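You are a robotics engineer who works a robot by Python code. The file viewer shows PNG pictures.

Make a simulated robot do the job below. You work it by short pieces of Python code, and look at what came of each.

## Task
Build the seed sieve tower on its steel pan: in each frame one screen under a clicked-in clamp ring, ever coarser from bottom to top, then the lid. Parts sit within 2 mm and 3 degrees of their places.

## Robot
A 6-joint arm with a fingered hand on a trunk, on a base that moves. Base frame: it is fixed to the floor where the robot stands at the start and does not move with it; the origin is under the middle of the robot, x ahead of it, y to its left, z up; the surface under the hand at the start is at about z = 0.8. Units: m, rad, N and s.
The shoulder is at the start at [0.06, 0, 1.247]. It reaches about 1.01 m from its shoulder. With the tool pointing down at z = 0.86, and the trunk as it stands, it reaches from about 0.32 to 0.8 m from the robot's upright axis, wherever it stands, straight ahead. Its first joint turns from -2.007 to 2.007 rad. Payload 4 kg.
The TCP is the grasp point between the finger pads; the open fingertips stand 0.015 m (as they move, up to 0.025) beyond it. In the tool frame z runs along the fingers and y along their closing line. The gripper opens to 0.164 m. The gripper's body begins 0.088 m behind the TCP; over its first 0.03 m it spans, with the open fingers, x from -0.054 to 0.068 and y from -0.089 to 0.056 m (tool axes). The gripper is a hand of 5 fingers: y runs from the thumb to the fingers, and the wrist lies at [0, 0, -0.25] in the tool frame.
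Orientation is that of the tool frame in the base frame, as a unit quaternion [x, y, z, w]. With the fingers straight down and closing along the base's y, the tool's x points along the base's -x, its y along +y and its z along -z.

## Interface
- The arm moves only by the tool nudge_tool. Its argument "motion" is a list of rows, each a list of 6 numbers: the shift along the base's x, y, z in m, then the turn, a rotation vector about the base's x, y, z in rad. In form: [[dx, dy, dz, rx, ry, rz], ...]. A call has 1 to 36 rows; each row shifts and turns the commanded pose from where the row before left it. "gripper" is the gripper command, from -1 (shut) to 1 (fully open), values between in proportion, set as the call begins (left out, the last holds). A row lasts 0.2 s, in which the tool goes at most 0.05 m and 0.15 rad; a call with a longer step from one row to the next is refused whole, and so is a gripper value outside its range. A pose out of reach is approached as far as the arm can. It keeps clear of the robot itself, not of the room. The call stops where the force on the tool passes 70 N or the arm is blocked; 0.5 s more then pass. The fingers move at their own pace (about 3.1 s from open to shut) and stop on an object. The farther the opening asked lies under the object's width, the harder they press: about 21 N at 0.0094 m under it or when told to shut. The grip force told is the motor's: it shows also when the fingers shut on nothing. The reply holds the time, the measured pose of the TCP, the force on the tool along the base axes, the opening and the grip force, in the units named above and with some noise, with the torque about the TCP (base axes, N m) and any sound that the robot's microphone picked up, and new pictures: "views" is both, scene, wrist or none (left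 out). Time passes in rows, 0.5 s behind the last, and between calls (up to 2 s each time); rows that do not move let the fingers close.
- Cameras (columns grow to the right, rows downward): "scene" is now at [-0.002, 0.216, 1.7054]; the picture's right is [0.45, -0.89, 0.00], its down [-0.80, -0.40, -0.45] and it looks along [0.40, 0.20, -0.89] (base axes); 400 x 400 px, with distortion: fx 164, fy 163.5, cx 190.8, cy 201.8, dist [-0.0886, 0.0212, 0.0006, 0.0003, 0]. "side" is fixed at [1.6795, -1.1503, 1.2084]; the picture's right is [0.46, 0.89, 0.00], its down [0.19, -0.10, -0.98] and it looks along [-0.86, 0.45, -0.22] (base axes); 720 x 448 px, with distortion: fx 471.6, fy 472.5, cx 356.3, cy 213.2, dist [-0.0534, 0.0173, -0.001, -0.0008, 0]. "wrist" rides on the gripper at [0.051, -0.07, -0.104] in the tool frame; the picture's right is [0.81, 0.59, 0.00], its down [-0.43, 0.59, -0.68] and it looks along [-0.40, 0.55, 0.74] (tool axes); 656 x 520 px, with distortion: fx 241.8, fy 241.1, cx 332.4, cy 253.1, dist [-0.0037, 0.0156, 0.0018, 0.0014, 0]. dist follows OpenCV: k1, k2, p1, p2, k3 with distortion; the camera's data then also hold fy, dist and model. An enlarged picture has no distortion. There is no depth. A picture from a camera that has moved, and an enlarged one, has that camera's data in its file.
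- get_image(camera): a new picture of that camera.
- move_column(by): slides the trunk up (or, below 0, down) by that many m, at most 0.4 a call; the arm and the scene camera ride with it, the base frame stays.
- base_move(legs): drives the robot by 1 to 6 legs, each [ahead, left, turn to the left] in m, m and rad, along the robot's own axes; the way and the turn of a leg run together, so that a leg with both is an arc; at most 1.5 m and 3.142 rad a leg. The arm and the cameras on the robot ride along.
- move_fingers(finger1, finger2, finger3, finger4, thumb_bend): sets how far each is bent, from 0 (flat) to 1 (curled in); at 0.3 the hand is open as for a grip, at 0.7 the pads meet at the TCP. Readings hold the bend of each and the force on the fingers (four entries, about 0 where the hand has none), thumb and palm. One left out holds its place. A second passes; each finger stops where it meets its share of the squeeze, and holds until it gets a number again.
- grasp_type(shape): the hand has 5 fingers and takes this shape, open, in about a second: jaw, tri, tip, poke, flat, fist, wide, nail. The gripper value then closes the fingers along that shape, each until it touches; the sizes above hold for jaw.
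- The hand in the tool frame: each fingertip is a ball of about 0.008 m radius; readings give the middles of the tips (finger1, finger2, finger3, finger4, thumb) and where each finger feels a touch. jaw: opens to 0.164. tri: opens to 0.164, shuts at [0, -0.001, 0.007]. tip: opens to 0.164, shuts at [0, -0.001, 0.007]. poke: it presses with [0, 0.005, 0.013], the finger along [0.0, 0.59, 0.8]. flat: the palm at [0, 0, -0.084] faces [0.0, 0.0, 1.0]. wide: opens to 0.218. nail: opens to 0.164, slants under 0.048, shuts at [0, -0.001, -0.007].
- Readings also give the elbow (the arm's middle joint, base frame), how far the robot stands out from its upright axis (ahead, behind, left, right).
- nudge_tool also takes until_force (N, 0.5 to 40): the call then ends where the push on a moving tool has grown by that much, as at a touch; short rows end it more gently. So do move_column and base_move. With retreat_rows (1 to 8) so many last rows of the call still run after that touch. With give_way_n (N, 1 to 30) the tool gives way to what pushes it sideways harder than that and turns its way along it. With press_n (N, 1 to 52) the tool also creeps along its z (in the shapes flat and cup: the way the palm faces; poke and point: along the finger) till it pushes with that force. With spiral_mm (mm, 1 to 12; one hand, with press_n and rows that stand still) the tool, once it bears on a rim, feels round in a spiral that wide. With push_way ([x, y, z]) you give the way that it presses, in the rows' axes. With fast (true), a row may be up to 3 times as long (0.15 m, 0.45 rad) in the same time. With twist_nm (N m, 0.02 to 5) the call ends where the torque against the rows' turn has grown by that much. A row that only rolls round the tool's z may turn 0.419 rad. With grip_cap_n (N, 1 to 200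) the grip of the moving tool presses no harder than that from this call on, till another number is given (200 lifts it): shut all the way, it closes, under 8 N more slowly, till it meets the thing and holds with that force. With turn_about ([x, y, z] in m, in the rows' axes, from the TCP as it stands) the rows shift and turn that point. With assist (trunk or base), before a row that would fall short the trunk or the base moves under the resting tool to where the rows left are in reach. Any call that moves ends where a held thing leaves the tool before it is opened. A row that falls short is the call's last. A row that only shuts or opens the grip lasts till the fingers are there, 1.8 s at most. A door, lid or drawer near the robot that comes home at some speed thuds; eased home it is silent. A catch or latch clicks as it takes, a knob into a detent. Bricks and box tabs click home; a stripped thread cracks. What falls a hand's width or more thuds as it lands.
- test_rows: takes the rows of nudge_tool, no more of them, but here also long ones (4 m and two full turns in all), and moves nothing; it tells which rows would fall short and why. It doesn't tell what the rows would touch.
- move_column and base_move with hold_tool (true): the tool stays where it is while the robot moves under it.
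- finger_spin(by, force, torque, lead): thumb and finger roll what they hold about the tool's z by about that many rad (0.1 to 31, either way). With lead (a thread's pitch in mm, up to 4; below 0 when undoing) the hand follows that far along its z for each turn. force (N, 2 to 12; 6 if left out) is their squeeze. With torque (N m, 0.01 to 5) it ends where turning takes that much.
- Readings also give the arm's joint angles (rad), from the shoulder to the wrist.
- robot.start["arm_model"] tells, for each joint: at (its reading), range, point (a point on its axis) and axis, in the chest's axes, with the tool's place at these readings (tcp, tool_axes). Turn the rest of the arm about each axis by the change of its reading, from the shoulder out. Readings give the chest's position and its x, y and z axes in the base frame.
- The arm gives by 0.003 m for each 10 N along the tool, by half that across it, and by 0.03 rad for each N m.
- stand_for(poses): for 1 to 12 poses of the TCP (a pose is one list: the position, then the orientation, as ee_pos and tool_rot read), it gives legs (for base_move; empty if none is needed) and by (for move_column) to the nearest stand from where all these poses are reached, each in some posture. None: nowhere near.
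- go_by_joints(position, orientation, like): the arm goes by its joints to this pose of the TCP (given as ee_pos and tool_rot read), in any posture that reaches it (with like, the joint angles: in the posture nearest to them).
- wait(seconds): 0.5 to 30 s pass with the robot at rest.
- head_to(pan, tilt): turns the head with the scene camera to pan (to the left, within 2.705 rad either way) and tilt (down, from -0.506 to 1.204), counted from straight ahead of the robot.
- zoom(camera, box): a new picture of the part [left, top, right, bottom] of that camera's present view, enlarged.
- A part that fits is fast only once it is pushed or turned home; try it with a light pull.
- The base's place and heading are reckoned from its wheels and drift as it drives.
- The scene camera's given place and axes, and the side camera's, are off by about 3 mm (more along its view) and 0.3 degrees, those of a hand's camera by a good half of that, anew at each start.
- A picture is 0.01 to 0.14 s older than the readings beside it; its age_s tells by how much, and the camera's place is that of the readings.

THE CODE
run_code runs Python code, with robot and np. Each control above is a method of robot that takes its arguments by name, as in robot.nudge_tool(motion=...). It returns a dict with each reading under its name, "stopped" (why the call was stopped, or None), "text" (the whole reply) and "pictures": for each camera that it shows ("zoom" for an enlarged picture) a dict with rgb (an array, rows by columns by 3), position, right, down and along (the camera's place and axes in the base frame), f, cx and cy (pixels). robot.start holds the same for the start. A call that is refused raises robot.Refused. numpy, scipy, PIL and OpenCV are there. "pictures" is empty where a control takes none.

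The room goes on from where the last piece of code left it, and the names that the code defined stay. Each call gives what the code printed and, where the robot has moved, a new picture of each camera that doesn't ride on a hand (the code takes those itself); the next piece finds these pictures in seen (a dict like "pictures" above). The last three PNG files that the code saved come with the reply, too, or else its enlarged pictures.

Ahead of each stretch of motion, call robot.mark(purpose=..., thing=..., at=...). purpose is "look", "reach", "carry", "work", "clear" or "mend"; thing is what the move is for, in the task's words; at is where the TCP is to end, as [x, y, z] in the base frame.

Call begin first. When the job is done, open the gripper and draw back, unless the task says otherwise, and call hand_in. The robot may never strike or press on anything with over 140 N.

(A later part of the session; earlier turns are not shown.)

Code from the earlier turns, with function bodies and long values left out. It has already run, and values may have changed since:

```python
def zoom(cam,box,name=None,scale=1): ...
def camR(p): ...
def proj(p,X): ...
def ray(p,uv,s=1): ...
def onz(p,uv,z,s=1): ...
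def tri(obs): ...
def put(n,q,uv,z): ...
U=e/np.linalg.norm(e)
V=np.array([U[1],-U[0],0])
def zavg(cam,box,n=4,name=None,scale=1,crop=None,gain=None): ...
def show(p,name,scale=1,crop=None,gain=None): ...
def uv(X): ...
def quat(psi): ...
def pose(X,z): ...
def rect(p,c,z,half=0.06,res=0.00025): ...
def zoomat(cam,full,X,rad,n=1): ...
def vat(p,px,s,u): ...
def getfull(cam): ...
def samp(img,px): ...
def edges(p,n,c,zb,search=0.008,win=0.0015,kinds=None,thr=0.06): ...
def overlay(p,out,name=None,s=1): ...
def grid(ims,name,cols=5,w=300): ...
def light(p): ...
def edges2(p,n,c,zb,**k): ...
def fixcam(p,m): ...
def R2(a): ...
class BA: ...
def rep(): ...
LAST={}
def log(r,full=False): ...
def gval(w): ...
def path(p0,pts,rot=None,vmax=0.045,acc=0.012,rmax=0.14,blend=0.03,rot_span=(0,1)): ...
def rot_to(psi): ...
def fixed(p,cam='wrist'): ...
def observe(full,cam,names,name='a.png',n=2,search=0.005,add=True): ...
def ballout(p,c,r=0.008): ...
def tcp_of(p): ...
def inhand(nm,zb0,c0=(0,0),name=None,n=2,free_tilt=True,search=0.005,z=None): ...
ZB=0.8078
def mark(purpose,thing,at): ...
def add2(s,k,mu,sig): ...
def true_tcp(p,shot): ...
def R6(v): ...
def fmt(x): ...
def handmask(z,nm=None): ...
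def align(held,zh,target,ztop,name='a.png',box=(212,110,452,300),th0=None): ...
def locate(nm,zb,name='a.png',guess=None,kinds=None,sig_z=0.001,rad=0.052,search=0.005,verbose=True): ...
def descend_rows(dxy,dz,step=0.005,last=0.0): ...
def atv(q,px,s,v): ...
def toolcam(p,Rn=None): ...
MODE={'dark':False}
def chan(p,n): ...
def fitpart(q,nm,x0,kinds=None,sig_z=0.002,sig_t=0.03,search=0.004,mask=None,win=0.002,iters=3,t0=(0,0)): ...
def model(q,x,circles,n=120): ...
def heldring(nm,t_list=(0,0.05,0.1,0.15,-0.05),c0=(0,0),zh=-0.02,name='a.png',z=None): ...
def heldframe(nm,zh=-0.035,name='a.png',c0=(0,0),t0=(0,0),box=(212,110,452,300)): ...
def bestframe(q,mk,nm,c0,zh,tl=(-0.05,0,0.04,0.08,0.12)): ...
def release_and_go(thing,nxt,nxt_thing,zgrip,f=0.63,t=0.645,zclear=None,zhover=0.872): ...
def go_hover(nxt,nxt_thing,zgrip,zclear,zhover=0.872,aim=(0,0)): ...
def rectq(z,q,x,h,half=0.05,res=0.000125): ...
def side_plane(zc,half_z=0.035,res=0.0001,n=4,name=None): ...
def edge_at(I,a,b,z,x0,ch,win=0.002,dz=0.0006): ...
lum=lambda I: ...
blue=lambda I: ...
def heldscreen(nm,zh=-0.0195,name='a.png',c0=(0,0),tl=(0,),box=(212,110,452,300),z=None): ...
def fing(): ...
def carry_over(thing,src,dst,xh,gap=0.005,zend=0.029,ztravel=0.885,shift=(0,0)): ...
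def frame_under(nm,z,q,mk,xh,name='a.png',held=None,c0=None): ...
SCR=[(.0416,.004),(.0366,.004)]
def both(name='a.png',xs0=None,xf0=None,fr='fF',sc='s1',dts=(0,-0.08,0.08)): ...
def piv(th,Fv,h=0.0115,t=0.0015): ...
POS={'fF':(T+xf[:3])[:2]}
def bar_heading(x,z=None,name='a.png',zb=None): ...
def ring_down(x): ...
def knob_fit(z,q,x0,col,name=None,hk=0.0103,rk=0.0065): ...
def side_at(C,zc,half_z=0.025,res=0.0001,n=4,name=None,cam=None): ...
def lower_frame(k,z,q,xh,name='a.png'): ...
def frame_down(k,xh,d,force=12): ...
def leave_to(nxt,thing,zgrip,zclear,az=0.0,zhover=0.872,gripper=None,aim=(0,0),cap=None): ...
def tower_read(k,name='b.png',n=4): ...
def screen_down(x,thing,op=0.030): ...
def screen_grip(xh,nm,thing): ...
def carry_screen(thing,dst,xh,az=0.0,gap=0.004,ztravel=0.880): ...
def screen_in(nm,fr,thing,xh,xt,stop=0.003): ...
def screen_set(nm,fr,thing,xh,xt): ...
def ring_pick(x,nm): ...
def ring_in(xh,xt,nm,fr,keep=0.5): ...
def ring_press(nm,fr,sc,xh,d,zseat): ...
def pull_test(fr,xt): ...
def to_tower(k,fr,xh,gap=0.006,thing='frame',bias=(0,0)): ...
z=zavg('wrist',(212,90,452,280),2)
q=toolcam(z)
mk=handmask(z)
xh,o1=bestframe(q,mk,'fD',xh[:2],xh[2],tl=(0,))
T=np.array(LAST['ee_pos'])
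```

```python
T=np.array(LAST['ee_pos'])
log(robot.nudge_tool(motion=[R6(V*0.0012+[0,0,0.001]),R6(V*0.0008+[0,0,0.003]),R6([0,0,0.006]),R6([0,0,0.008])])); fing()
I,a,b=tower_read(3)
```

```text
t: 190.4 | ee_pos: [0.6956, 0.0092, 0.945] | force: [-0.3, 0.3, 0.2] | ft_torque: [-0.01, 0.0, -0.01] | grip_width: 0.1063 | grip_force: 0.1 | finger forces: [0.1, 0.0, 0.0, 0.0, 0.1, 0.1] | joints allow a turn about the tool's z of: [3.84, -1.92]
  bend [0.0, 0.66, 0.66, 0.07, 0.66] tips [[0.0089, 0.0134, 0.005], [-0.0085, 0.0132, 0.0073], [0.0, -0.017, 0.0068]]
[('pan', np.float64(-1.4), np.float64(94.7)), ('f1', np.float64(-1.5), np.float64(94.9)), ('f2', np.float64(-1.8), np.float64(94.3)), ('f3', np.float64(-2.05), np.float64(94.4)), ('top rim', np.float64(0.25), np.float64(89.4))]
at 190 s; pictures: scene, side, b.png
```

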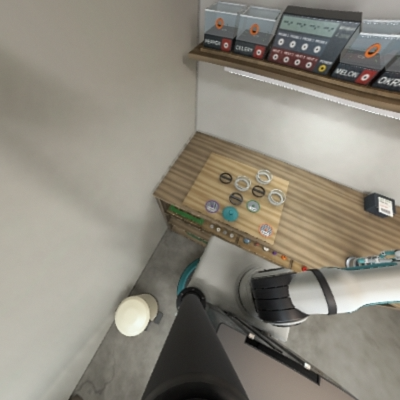

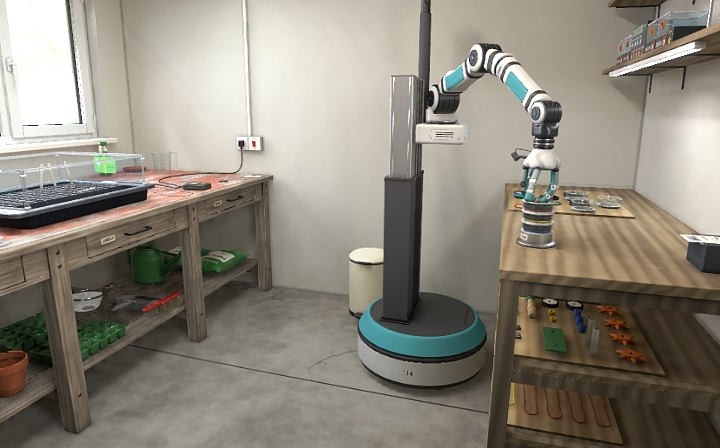

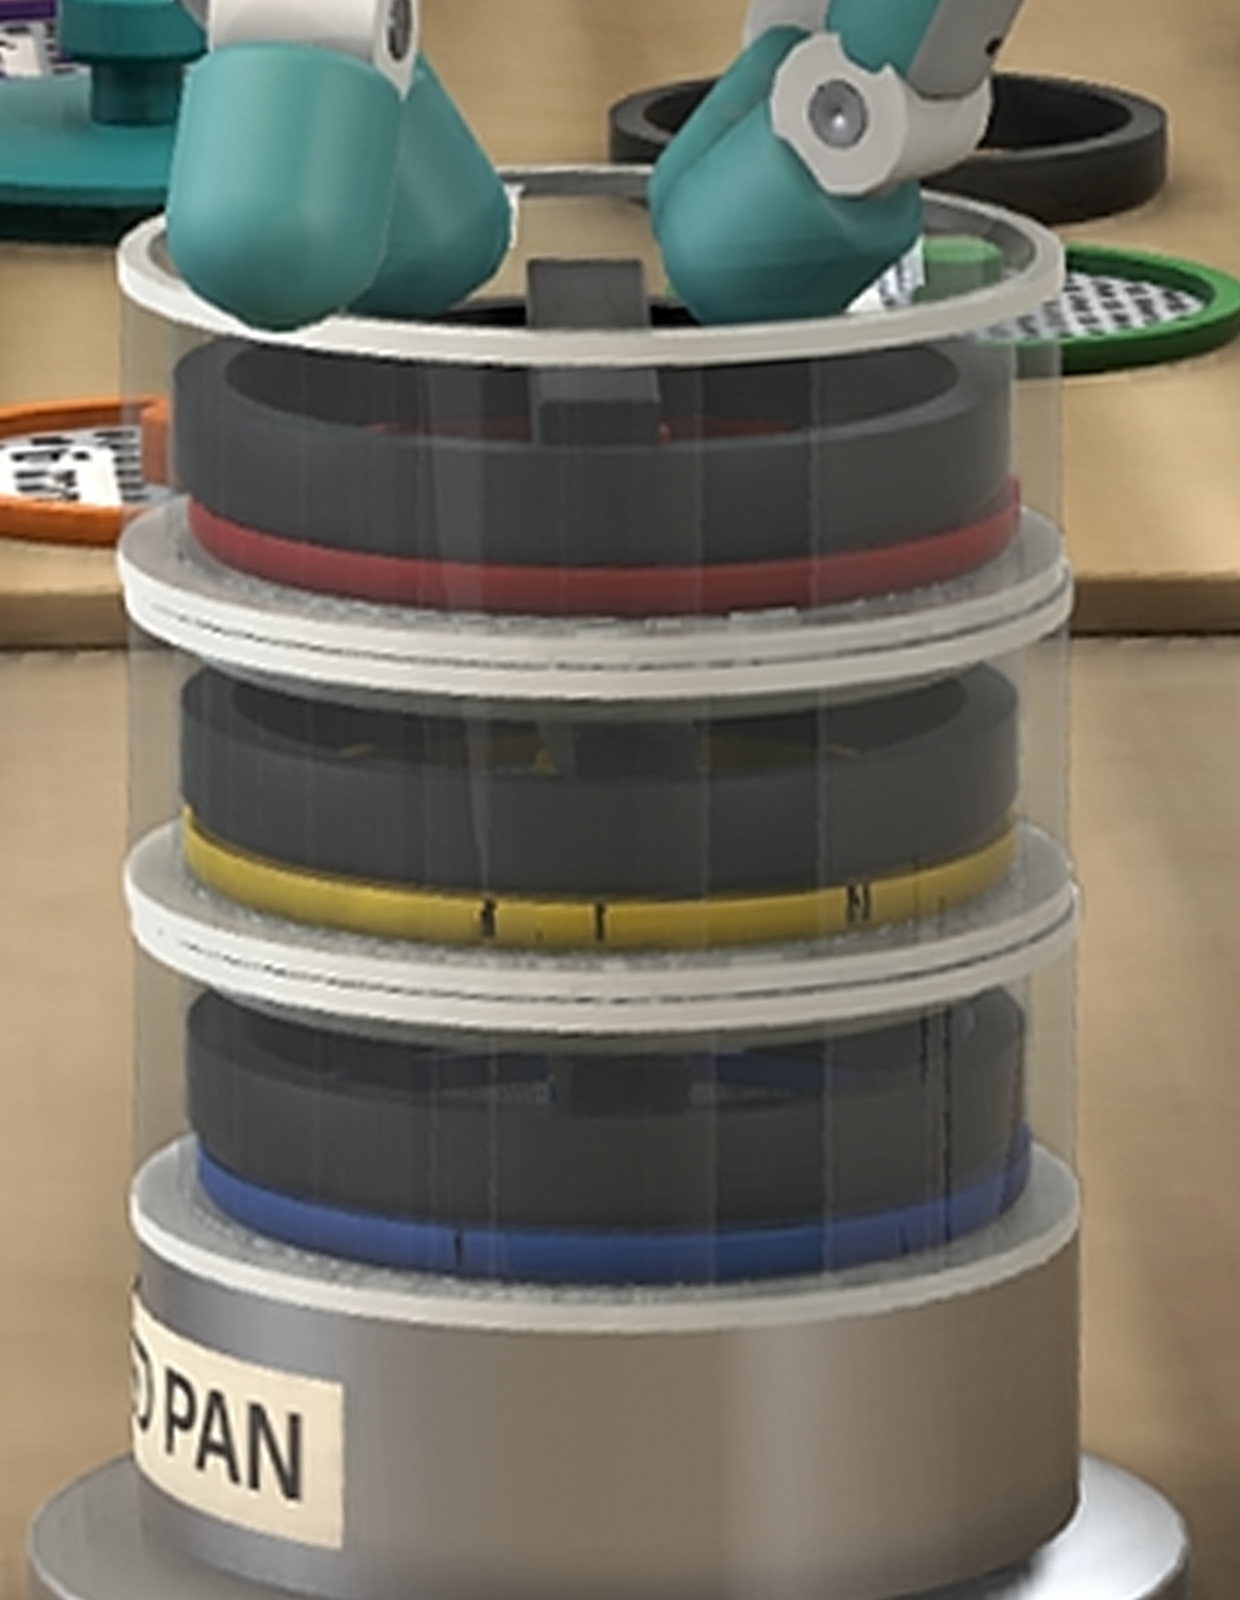

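```python
leave_to('s3','3 mm screen',0.8275,0.953,az=np.radians(-27),gripper=gval(0.030),cap=10)
if not LAST['stopped']: x=locate('s3',ZB)
I,a,b=tower_read(3)
```

```text
19 every row is in reach
t: 195.2 | ee_pos: [0.3143, 0.5274, 0.8718] | force: [0.2, -0.3, -0.4] | ft_torque: [-0.01, 0.02, -0.01] | grip_width: 0.0304 | grip_force: 0.1 | finger forces: [0.1, 0.1, 0.0, 0.0, 0.0, 0.0] | joints allow a turn about the tool's z of: [3.316, -2.618]
tri [0.0, 0.63, 0.63, 0.0, 0.63] [[0.1128, -0.0369, -0.011], [0.0131, 0.0182, 0.0062], [-0.0134, 0.0193, 0.0065], [-0.1125, -0.0373, -0.0108], [-0.0001, -0.0227, 0.007]]
s3 from TCP u,v,z mm [ -1.3  -0.8 -64.6] tilt deg [-0. -0.] 0.44 [('so', 61), ('si', 41), ('sob', 37)] | against plan uv [0.4 0.7]
[('pan', np.float64(-1.4), np.float64(94.7)), ('f1', np.float64(-1.45), np.float64(95.0)), ('f2', np.float64(-1.8), np.float64(94.3)), ('f3', np.float64(-2.05), np.float64(94.4)), ('top rim', np.float64(0.25), np.float64(89.4))]
at 195 s; pictures: scene, side, a.png, b.png
```

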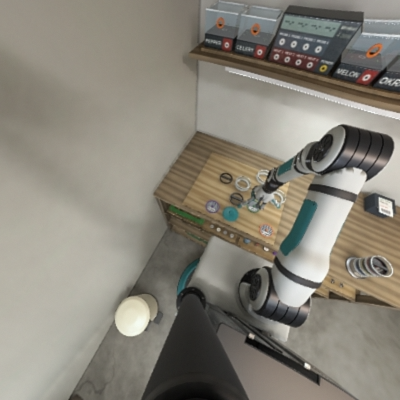

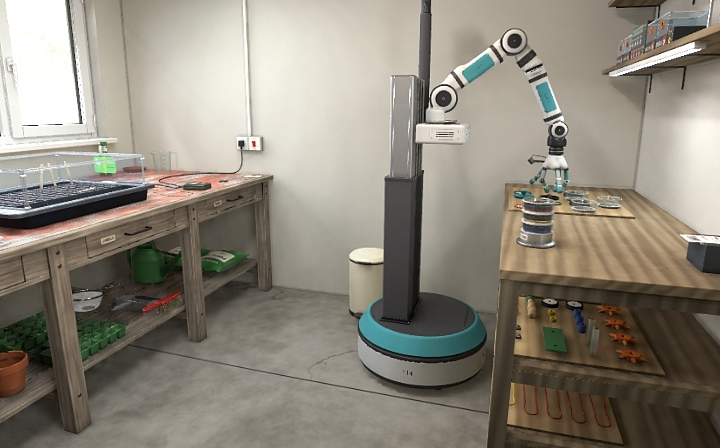

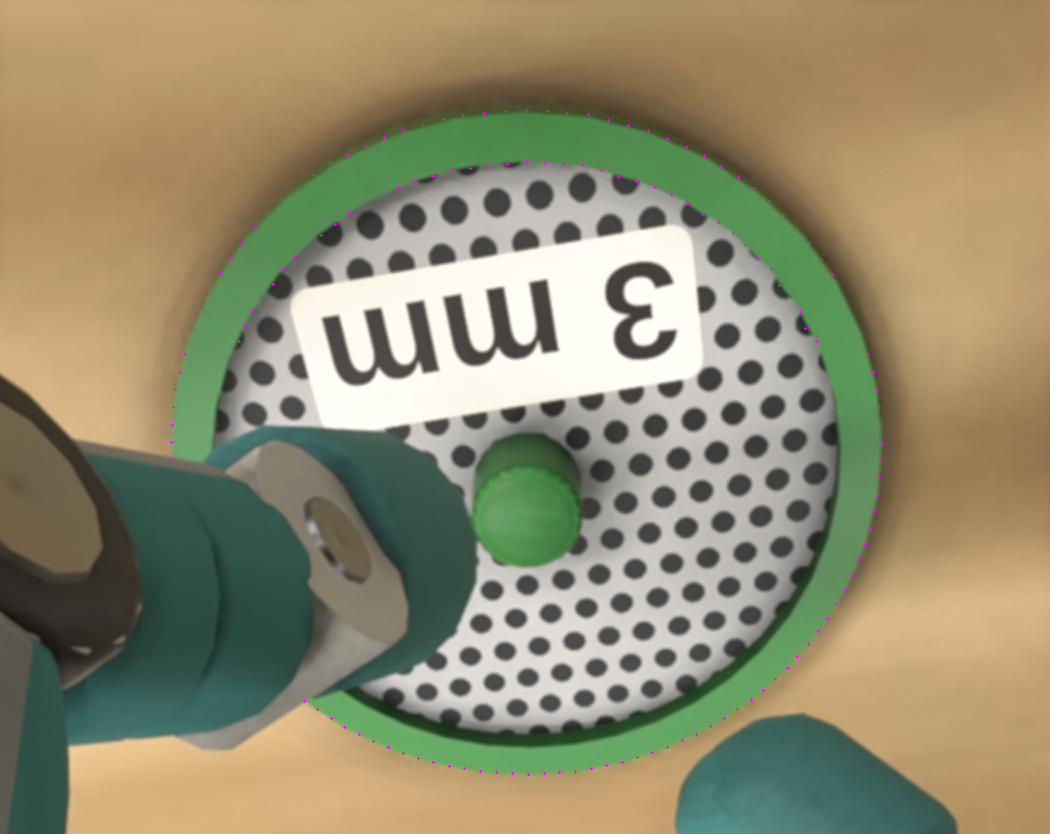

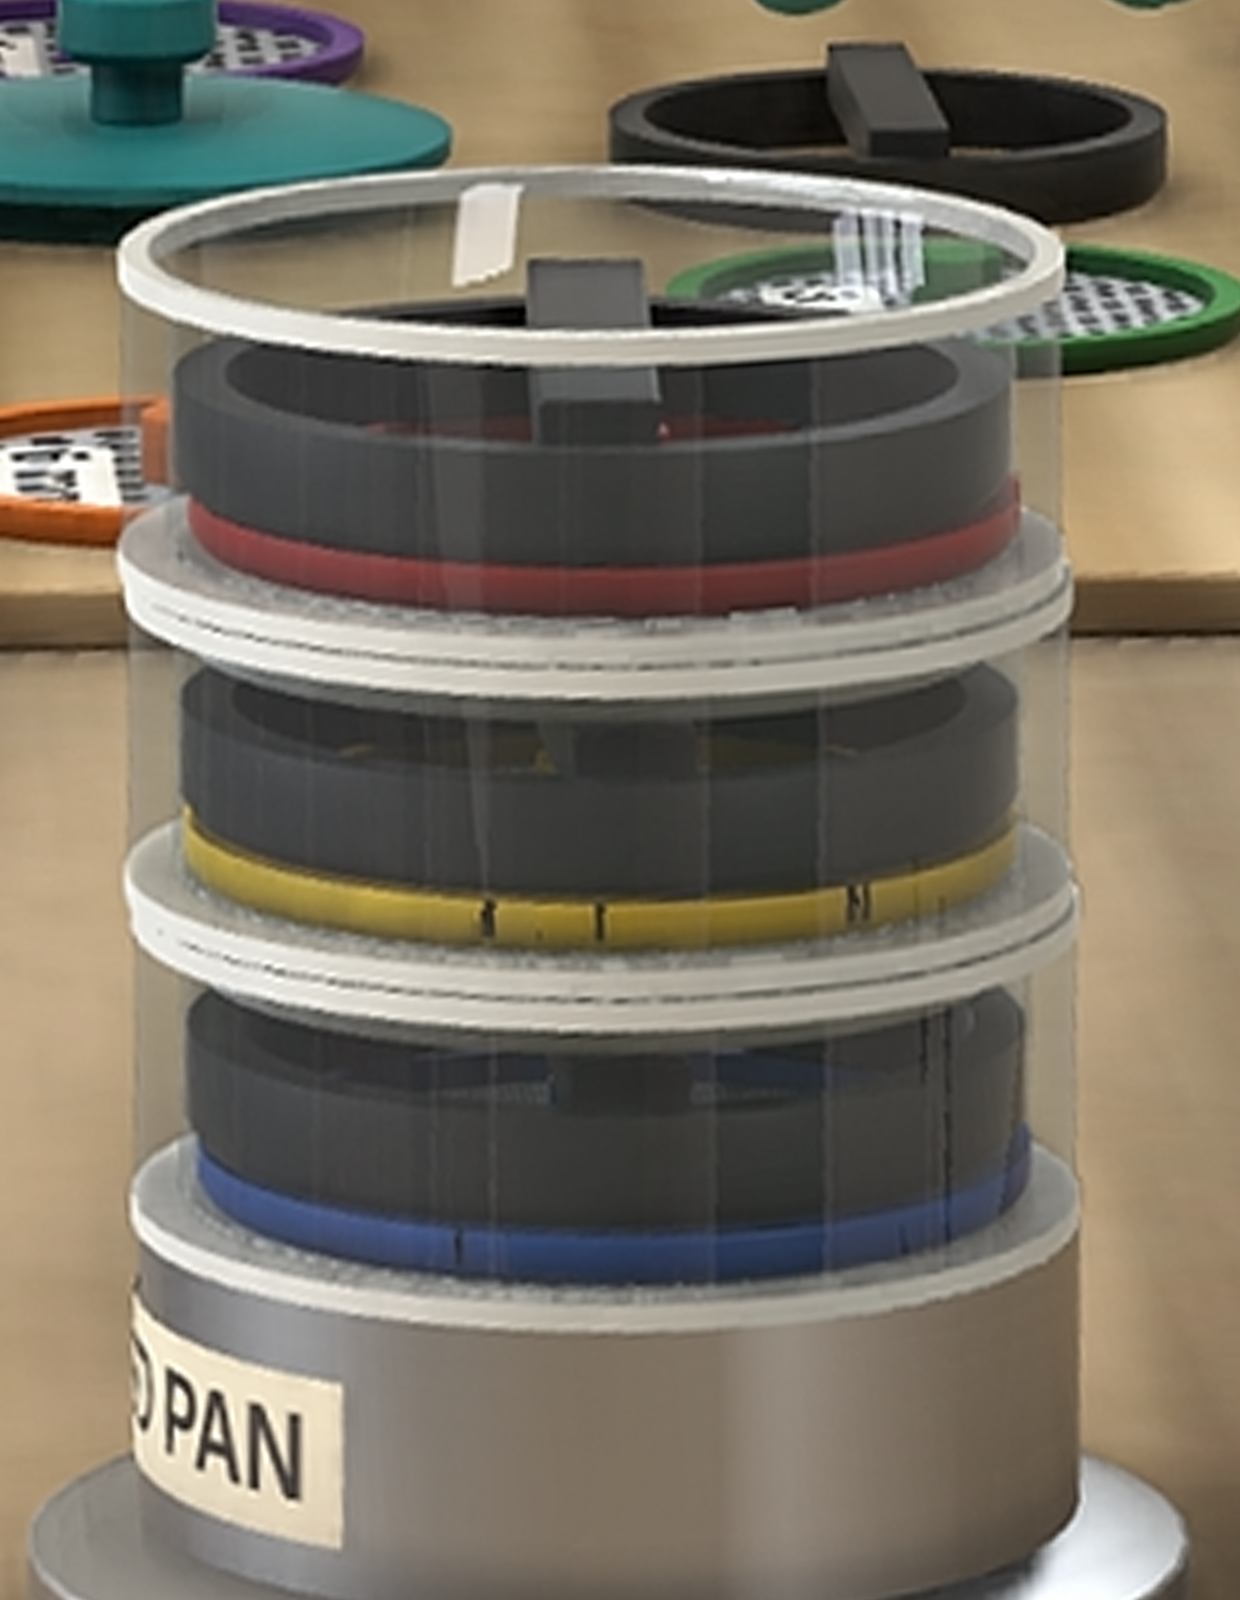

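```python
def screen_pick(x,nm,thing):
    T=np.array(LAST['ee_pos']); d=x[:2]; dz=x[2]+0.0192
    mark('reach',thing,T+[*d,dz])
    rows=path(T,[T+[*d,dz*0.45],T+[*d,dz+0.006]],acc=0.003,vmax=0.012,blend=0.008)
    log(robot.nudge_tool(motion=rows))
    z=zavg('wrist',(212,110,452,300),2)
    xh,z,q,mk=heldscreen(nm,zh=-0.0252,name='b.png',z=z)
    xx,o1,e1=fitpart(q,nm,xh[:3],mask=mk,sig_z=0.0015,sig_t=0.06)
    if sum(len(p_) for k,p_ in o1)<80 or np.linalg.norm(xh[:2])>0.0035: print('CHECK'); return None
    return screen_grip(xh,nm,thing)
def screen_grip(xh,nm,thing):
    T=np.array(LAST['ee_pos']); d=xh[:2]; dz=xh[2]+0.0192
    if np.linalg.norm(d)<0.0008: d=d*0
    n=max(1,int(np.ceil((-dz-0.0015)/0.004)))
    rows=[R6([*(d/n),(dz+0.0015)/n])]*n+[R6([0,0,-0.0012])]*5
    log(robot.nudge_tool(motion=rows,until_force=2.5))
    z0=LAST['ee_pos'][2]
    if abs(z0-(T[2]+dz))>0.003: print('unexpected height',z0,T[2]+dz); return None
    log(robot.nudge_tool(motion=[R6([0,0,0])]*3,gripper=-1,grip_cap_n=10)); print(LAST['bend'],LAST['fingertips'])
    xh,z,q,mk=heldscreen(nm,zh=-0.020)
    return xh
xh=screen_pick(x,'s3','3 mm screen')
```

```text
t: 196.9 | ee_pos: [0.316, 0.5246, 0.832] | force: [-0.1, -0.2, -0.7] | ft_torque: [0.04, 0.05, -0.02] | grip_width: 0.0304 | grip_force: 0.0 | finger forces: [0.0, 0.0, 0.0, 0.0, 0.0, 0.0] | joints allow a turn about the tool's z of: [3.316, -2.618]
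s3 held u,v,z mm [  0.7  -1.2 -24.9] tilt deg [ 0.  -0.3] 0.69 [40, 34, 38]
t: 198.6 | ee_pos: [0.3127, 0.5234, 0.8265] | force: [0.4, -0.8, 0.2] | ft_torque: [0.03, -0.02, -0.03] | grip_width: 0.0303 | grip_force: 0.2 | finger forces: [0.0, 0.1, 0.0, 0.0, 0.4, 0.0] | touch: [-, -, -, -, [-0.0032, -0.0241, 0.0165]] | joints allow a turn about the tool's z of: [3.316, -2.618] | stopped in row 6: the force on the tool changed by as much as was asked; the commanded pose now lies on the row's line, as far along as the tool got
t: 200.3 | ee_pos: [0.3132, 0.524, 0.8261] | force: [0.5, -0.6, 0.0] | mean force: [-0.17, -0.11, 0.65] | ft_torque: [-0.02, -0.02, 0.01] | grip_width: 0.0096 | grip_force: 10.2 | finger forces: [0.0, 5.6, 5.5, 0.0, 8.6, 0.1] | touch: [-, [0.0024, 0.0065, 0.0067], [-0.004, 0.0057, 0.0066], -, [-0.0011, -0.0063, 0.0065]] | joints allow a turn about the tool's z of: [3.316, -2.618]
[0.12, 0.68, 0.68, 0.13, 0.68] [[0.1053, -0.034, -0.0042], [0.0082, 0.0096, 0.006], [-0.0072, 0.01, 0.0065], [-0.1049, -0.034, -0.0042], [0.0002, -0.0106, 0.006]]
s3 held u,v,z mm [ -0.5   0.6 -19.1] tilt deg [-0.  -0.4] 0.6 [34, 39, 39]
at 200 s; pictures: scene, side, b.png, a.png
```

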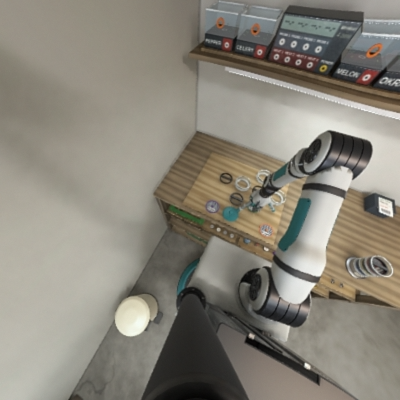

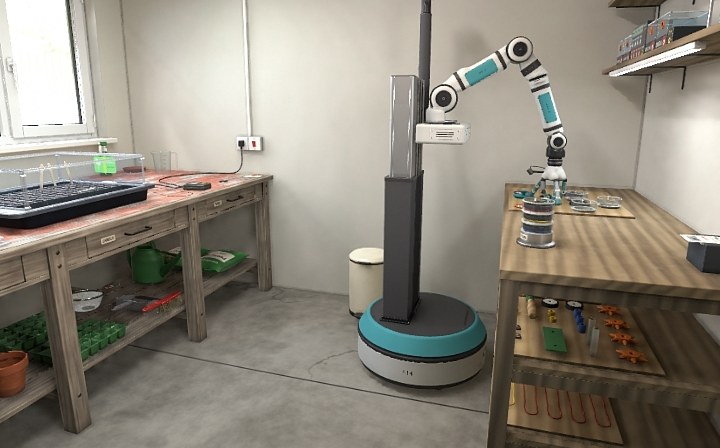

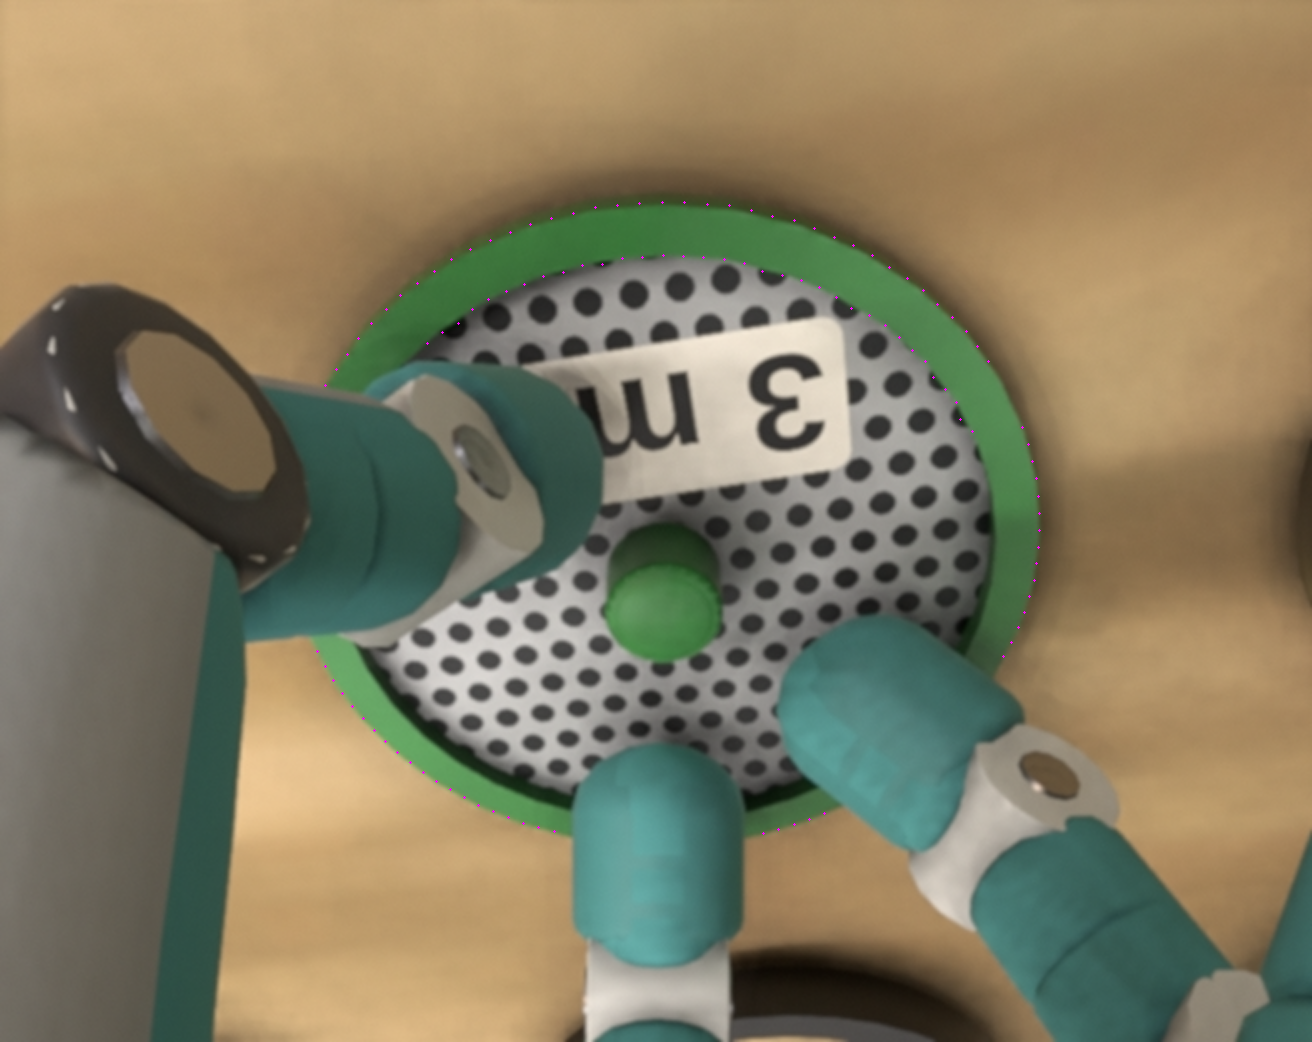

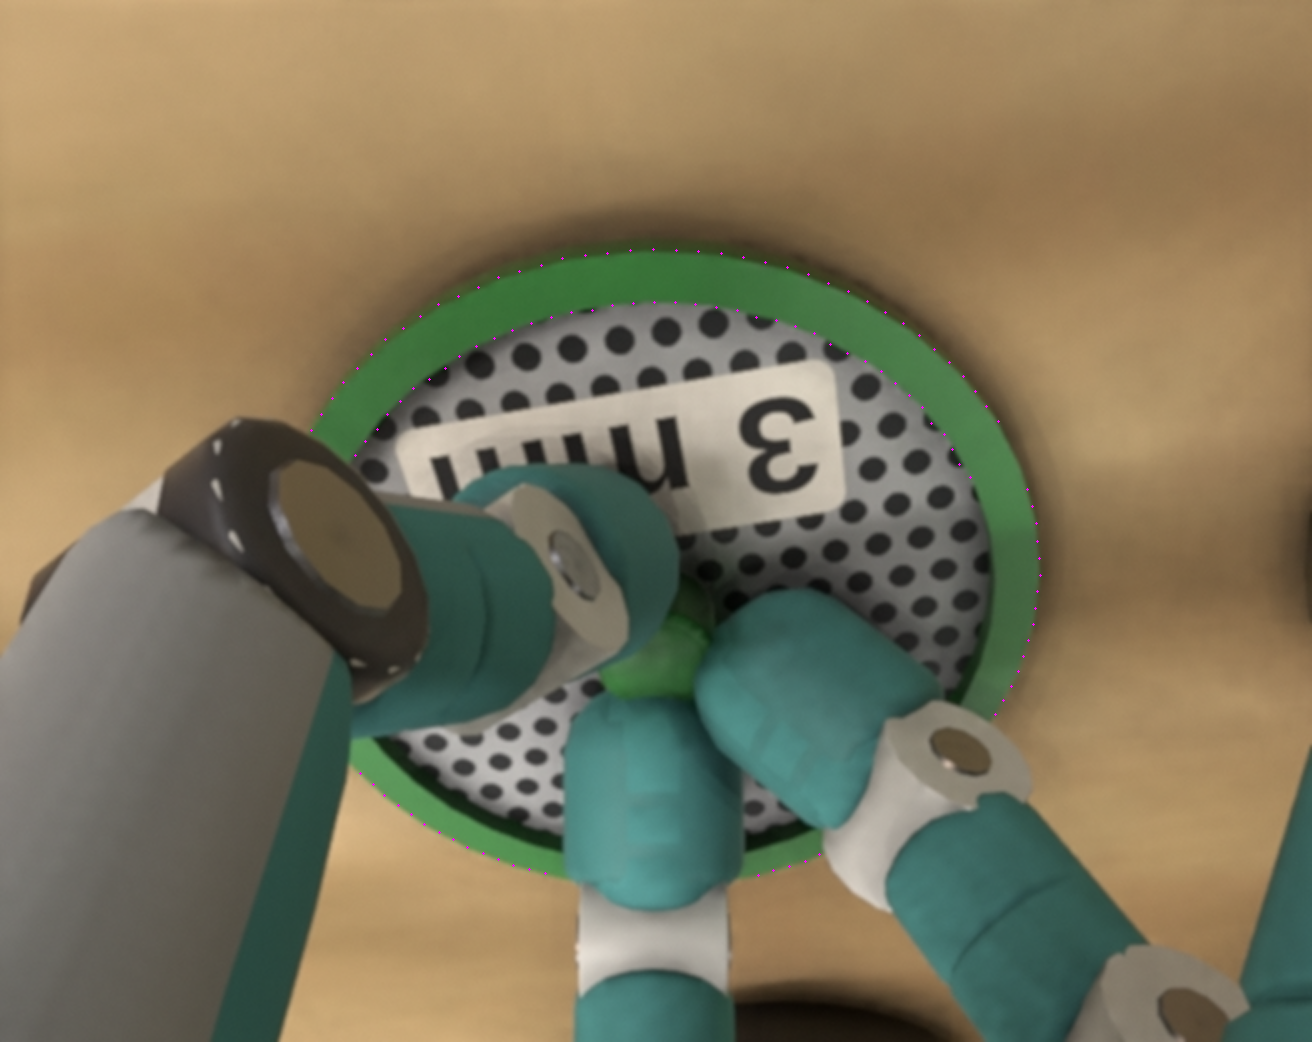

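```python
xr=carry_screen('3 mm screen','fC',xh)
xh,z,q,mk=heldscreen('s3',zh=xh[2],c0=xr,name=None)
xt,d=frame_under('fC',z,q,mk,xh,held=SCR)
```

```text
12 every row is in reach
t: 203.1 | ee_pos: [0.3165, 0.6848, 0.8688] | force: [-0.7, 0.2, 0.2] | ft_torque: [-0.02, 0.03, 0.01] | grip_width: 0.0095 | grip_force: 9.7 | finger forces: [0.1, 5.6, 5.6, 0.1, 7.7, 0.0] | touch: [-, [0.0037, 0.0059, 0.0075], [-0.0047, 0.0059, 0.0063], -, [-0.0017, -0.0047, 0.0059]] | joints allow a turn about the tool's z of: [2.618, -3.142]
[0.17, 0.68, 0.68, 0.27, 0.68]
s3 held u,v,z mm [ -0.9   0.4 -19.5] tilt deg [ 0.4 -0.8] 0.6 [34, 40, 38]
fC u,v,z mm [  0.5  -2.8 -62.3] tilt deg [ 0. -0.] 0.55 [27, 37, 34] d uv mm [ 1.5 -3.2] gap 4.8
at 203 s; pictures: scene, side, a.png
```

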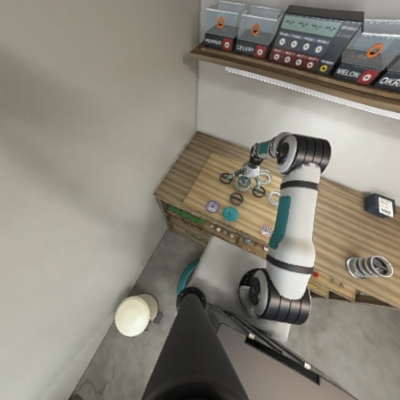

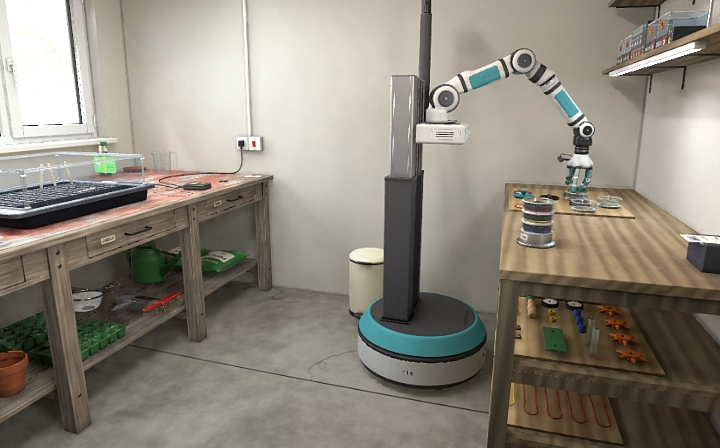

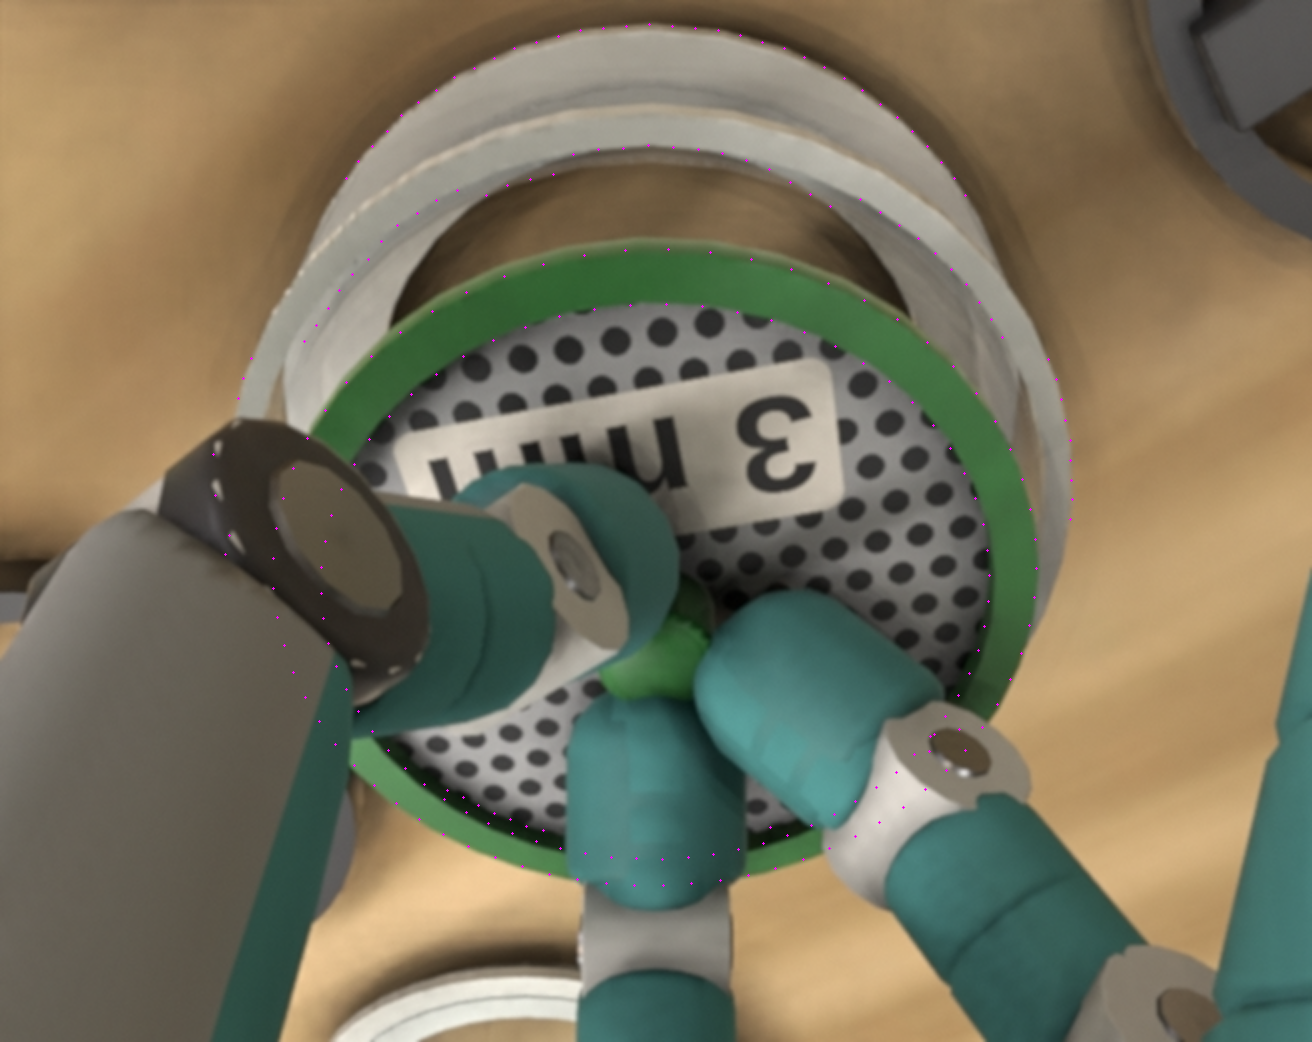

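```python
SB=0.0008
def screen_in(nm,fr,thing,xh,xt,stop=0.003):
    T=np.array(LAST['ee_pos']); d=xt[:2]-xh[:2]-V[:2]*0.0002; dz=xt[2]+0.010-xh[2]
    mark('carry',thing,T+[*d,dz])
    rows=[R6([*(d*0.6),-0.0005]),R6([*(d*0.4),-0.001]),R6([0,0,-0.003])]; rem=dz+0.0045+stop; n=int(np.ceil(-rem/0.005)); rows+=[R6([0,0,rem/n])]*n
    log(robot.nudge_tool(motion=rows,until_force=3.5))
    xh,z,q,mk=heldscreen(nm,zh=xh[2],c0=xh[:2],name=None)
    xt,d=frame_under(fr,z,q,mk,xh,held=SCR,c0=xh[:2]); return xh,xt
def screen_set(nm,fr,thing,xh,xt):
    T=np.array(LAST['ee_pos']); d=xt[:2]-xh[:2]-V[:2]*SB; dz=xt[2]+0.0098-xh[2]
    rows=[R6([*d,dz*0.5]),R6([0,0,dz*0.5]),R6([0,0,-0.0005])]
    log(robot.nudge_tool(motion=rows,until_force=2.0))
    mark('clear',thing,np.array(LAST['ee_pos'])+[0,0,0.03])
    log(robot.nudge_tool(motion=[R6([0,0,0])]*2,gripper=gval(0.0145))); print(LAST['bend'],LAST['fingertips'])
    xh,z,q,mk=heldscreen(nm,zh=xh[2],c0=xh[:2],name=None)
    xt,d=frame_under(fr,z,q,mk,xh,held=SCR,c0=xh[:2]); POS[fr]=np.array(LAST['ee_pos'][:2])+xt[:2]; return xh,xt
xh,xt=screen_in('s3','fC','3 mm screen',xh,xt)
```

```text
t: 205.4 | ee_pos: [0.3141, 0.6837, 0.8396] | force: [0.0, 0.2, -0.2] | ft_torque: [0.03, -0.01, -0.01] | grip_width: 0.0095 | grip_force: 10.6 | finger forces: [0.0, 5.4, 5.5, 0.0, 7.7, 0.0] | touch: [-, [0.0027, 0.0063, 0.007], [-0.0031, 0.0062, 0.0066], -, [-0.0003, -0.0051, 0.0057]] | joints allow a turn about the tool's z of: [2.618, -3.142]
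s3 held u,v,z mm [ -0.9   0.2 -19.2] tilt deg [ 0.7 -0.5] 0.26 [33, 16, 25]
fC u,v,z mm [ -0.8   0.5 -32.2] tilt deg [-0.  0.] 0.48 [32, 33, 35] d uv mm [0.1 0.3] gap -24.9
at 205 s; pictures: scene, side, a.png
```

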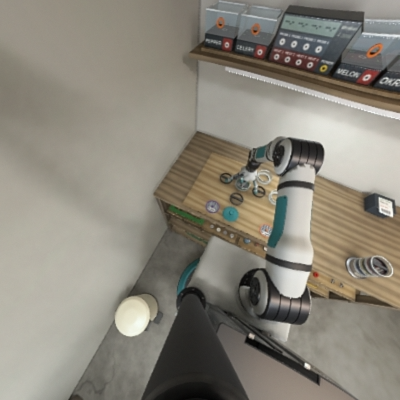

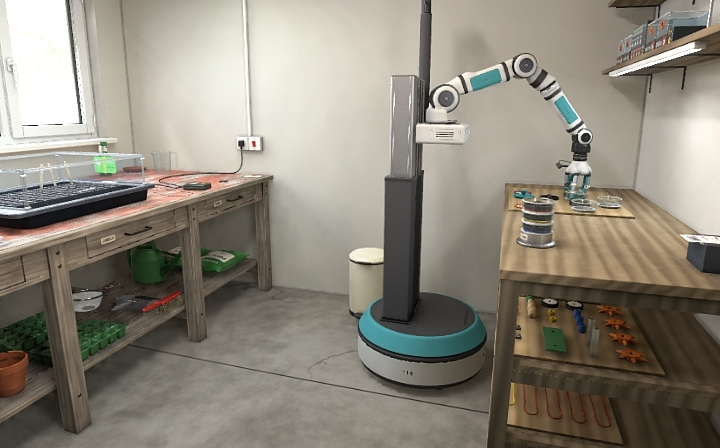

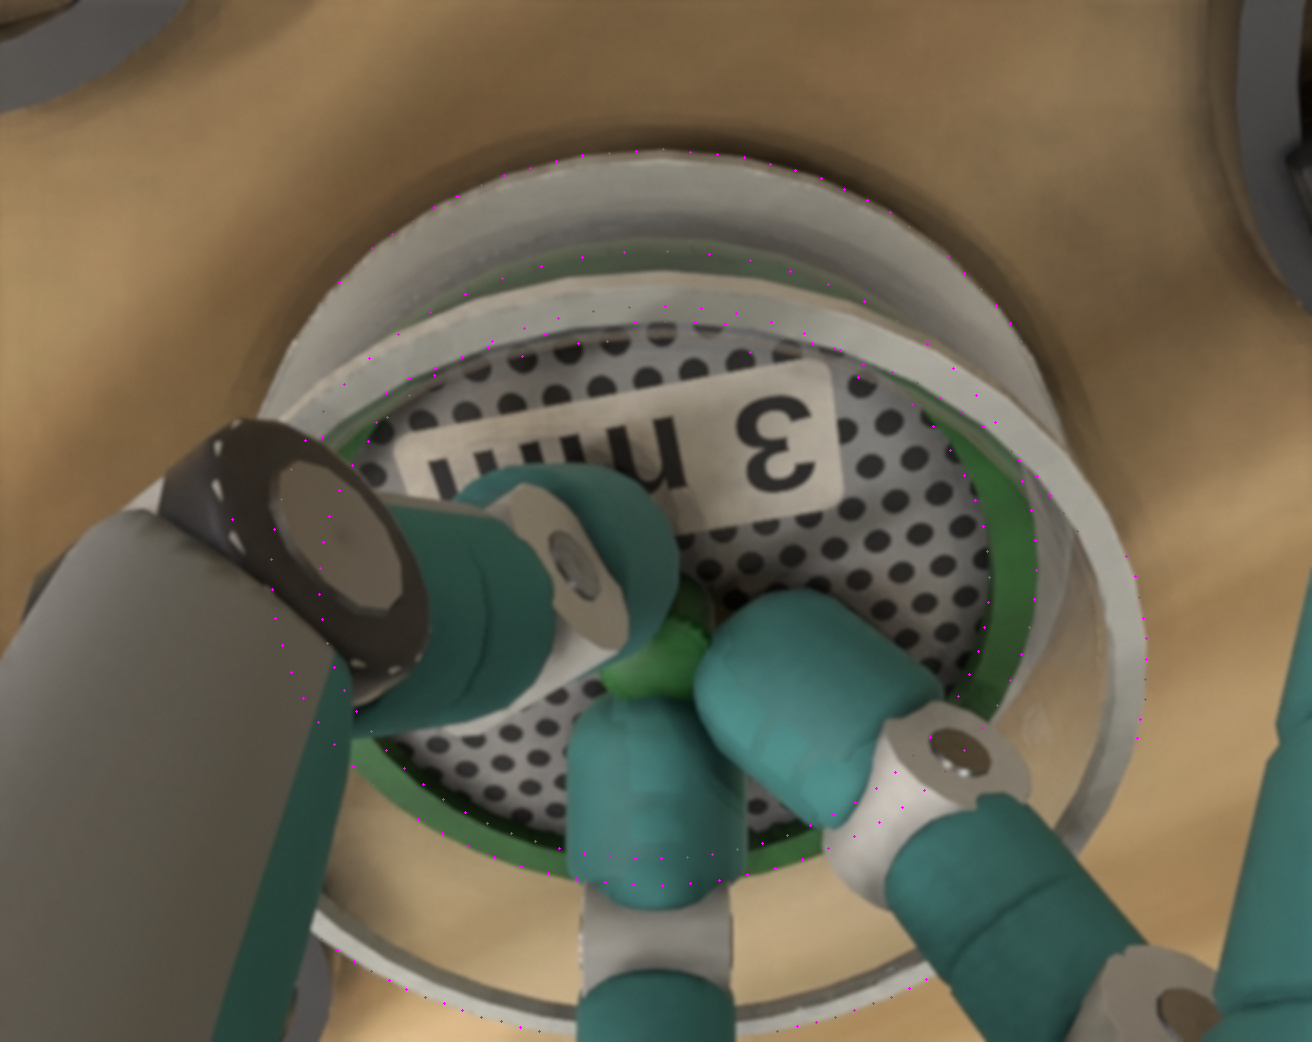

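```python
xh,xt=screen_set('s3','fC','3 mm screen',xh,xt)
import shutil; shutil.copy('a.png','c.png')
if max(LAST['finger forces'])<0.6 and np.linalg.norm(xh[:2]-xt[:2])<0.0014 and abs(xh[2]-xt[2]-0.0097)<0.0012:
    leave_to('rC','clamp ring',0.8270,0.866,aim=(V*-0.001)[:2])
    if not LAST['stopped']:
        MODE['dark']=False; x=locate('rC',ZB); bar_heading(x,name='b.png')
```

```text
t: 206.1 | ee_pos: [0.3128, 0.6824, 0.8376] | force: [-0.4, 0.2, 0.0] | ft_torque: [0.0, 0.0, -0.02] | grip_width: 0.0095 | grip_force: 10.0 | finger forces: [0.1, 5.6, 5.5, 0.0, 7.7, 0.0] | touch: [-, [0.0028, 0.0063, 0.0061], [-0.0041, 0.0059, 0.0069], -, [-0.0009, -0.0048, 0.0056]] | joints allow a turn about the tool's z of: [2.618, -3.142]
t: 207.6 | ee_pos: [0.3125, 0.6827, 0.8374] | force: [0.6, -0.4, 0.2] | mean force: [-0.05, -0.11, -0.05] | ft_torque: [0.02, 0.03, -0.03] | grip_width: 0.0142 | grip_force: 0.0 | finger forces: [0.0, 0.0, 0.2, 0.0, 0.1, 0.0] | joints allow a turn about the tool's z of: [2.618, -3.142]
[0.09, 0.67, 0.66, 0.11, 0.67] [[0.1084, -0.0348, -0.0065], [0.0091, 0.0122, 0.0068], [-0.0094, 0.0117, 0.0074], [-0.1079, -0.0353, -0.0059], [0.0004, -0.0154, 0.0074]]
s3 held u,v,z mm [ -1.1   0.4 -19.7] tilt deg [0.6 0.9] 0.83 [38, 19, 32]
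fC u,v,z mm [ -1.2   0.9 -29.2] tilt deg [-0.  0.] 0.49 [23, 32, 36] d uv mm [-0.   0.5] gap -28.5
8 every row is in reach
t: 209.6 | ee_pos: [0.2355, 0.6059, 0.8705] | force: [-0.1, -0.6, 0.1] | ft_torque: [0.03, 0.0, -0.03] | grip_width: 0.0149 | grip_force: 0.0 | finger forces: [0.1, 0.0, 0.1, 0.0, 0.0, 0.0] | joints allow a turn about the tool's z of: [2.618, -3.316]
tri [0.0, 0.67, 0.66, 0.0, 0.66] [[0.1119, -0.0365, -0.0103], [0.0091, 0.0122, 0.0068], [-0.0094, 0.0117, 0.0074], [-0.1126, -0.037, -0.0115], [0.0004, -0.0154, 0.0074]]
rC from TCP u,v,z mm [  0.   -2.6 -63.5] tilt deg [ 0. -0.] 0.3 [('ro', 43), ('ri', 29), ('rib', 37)] | against plan uv [ 1.4 -1.1]
at 210 s; pictures: scene, side, c.png, a.png, b.png
```

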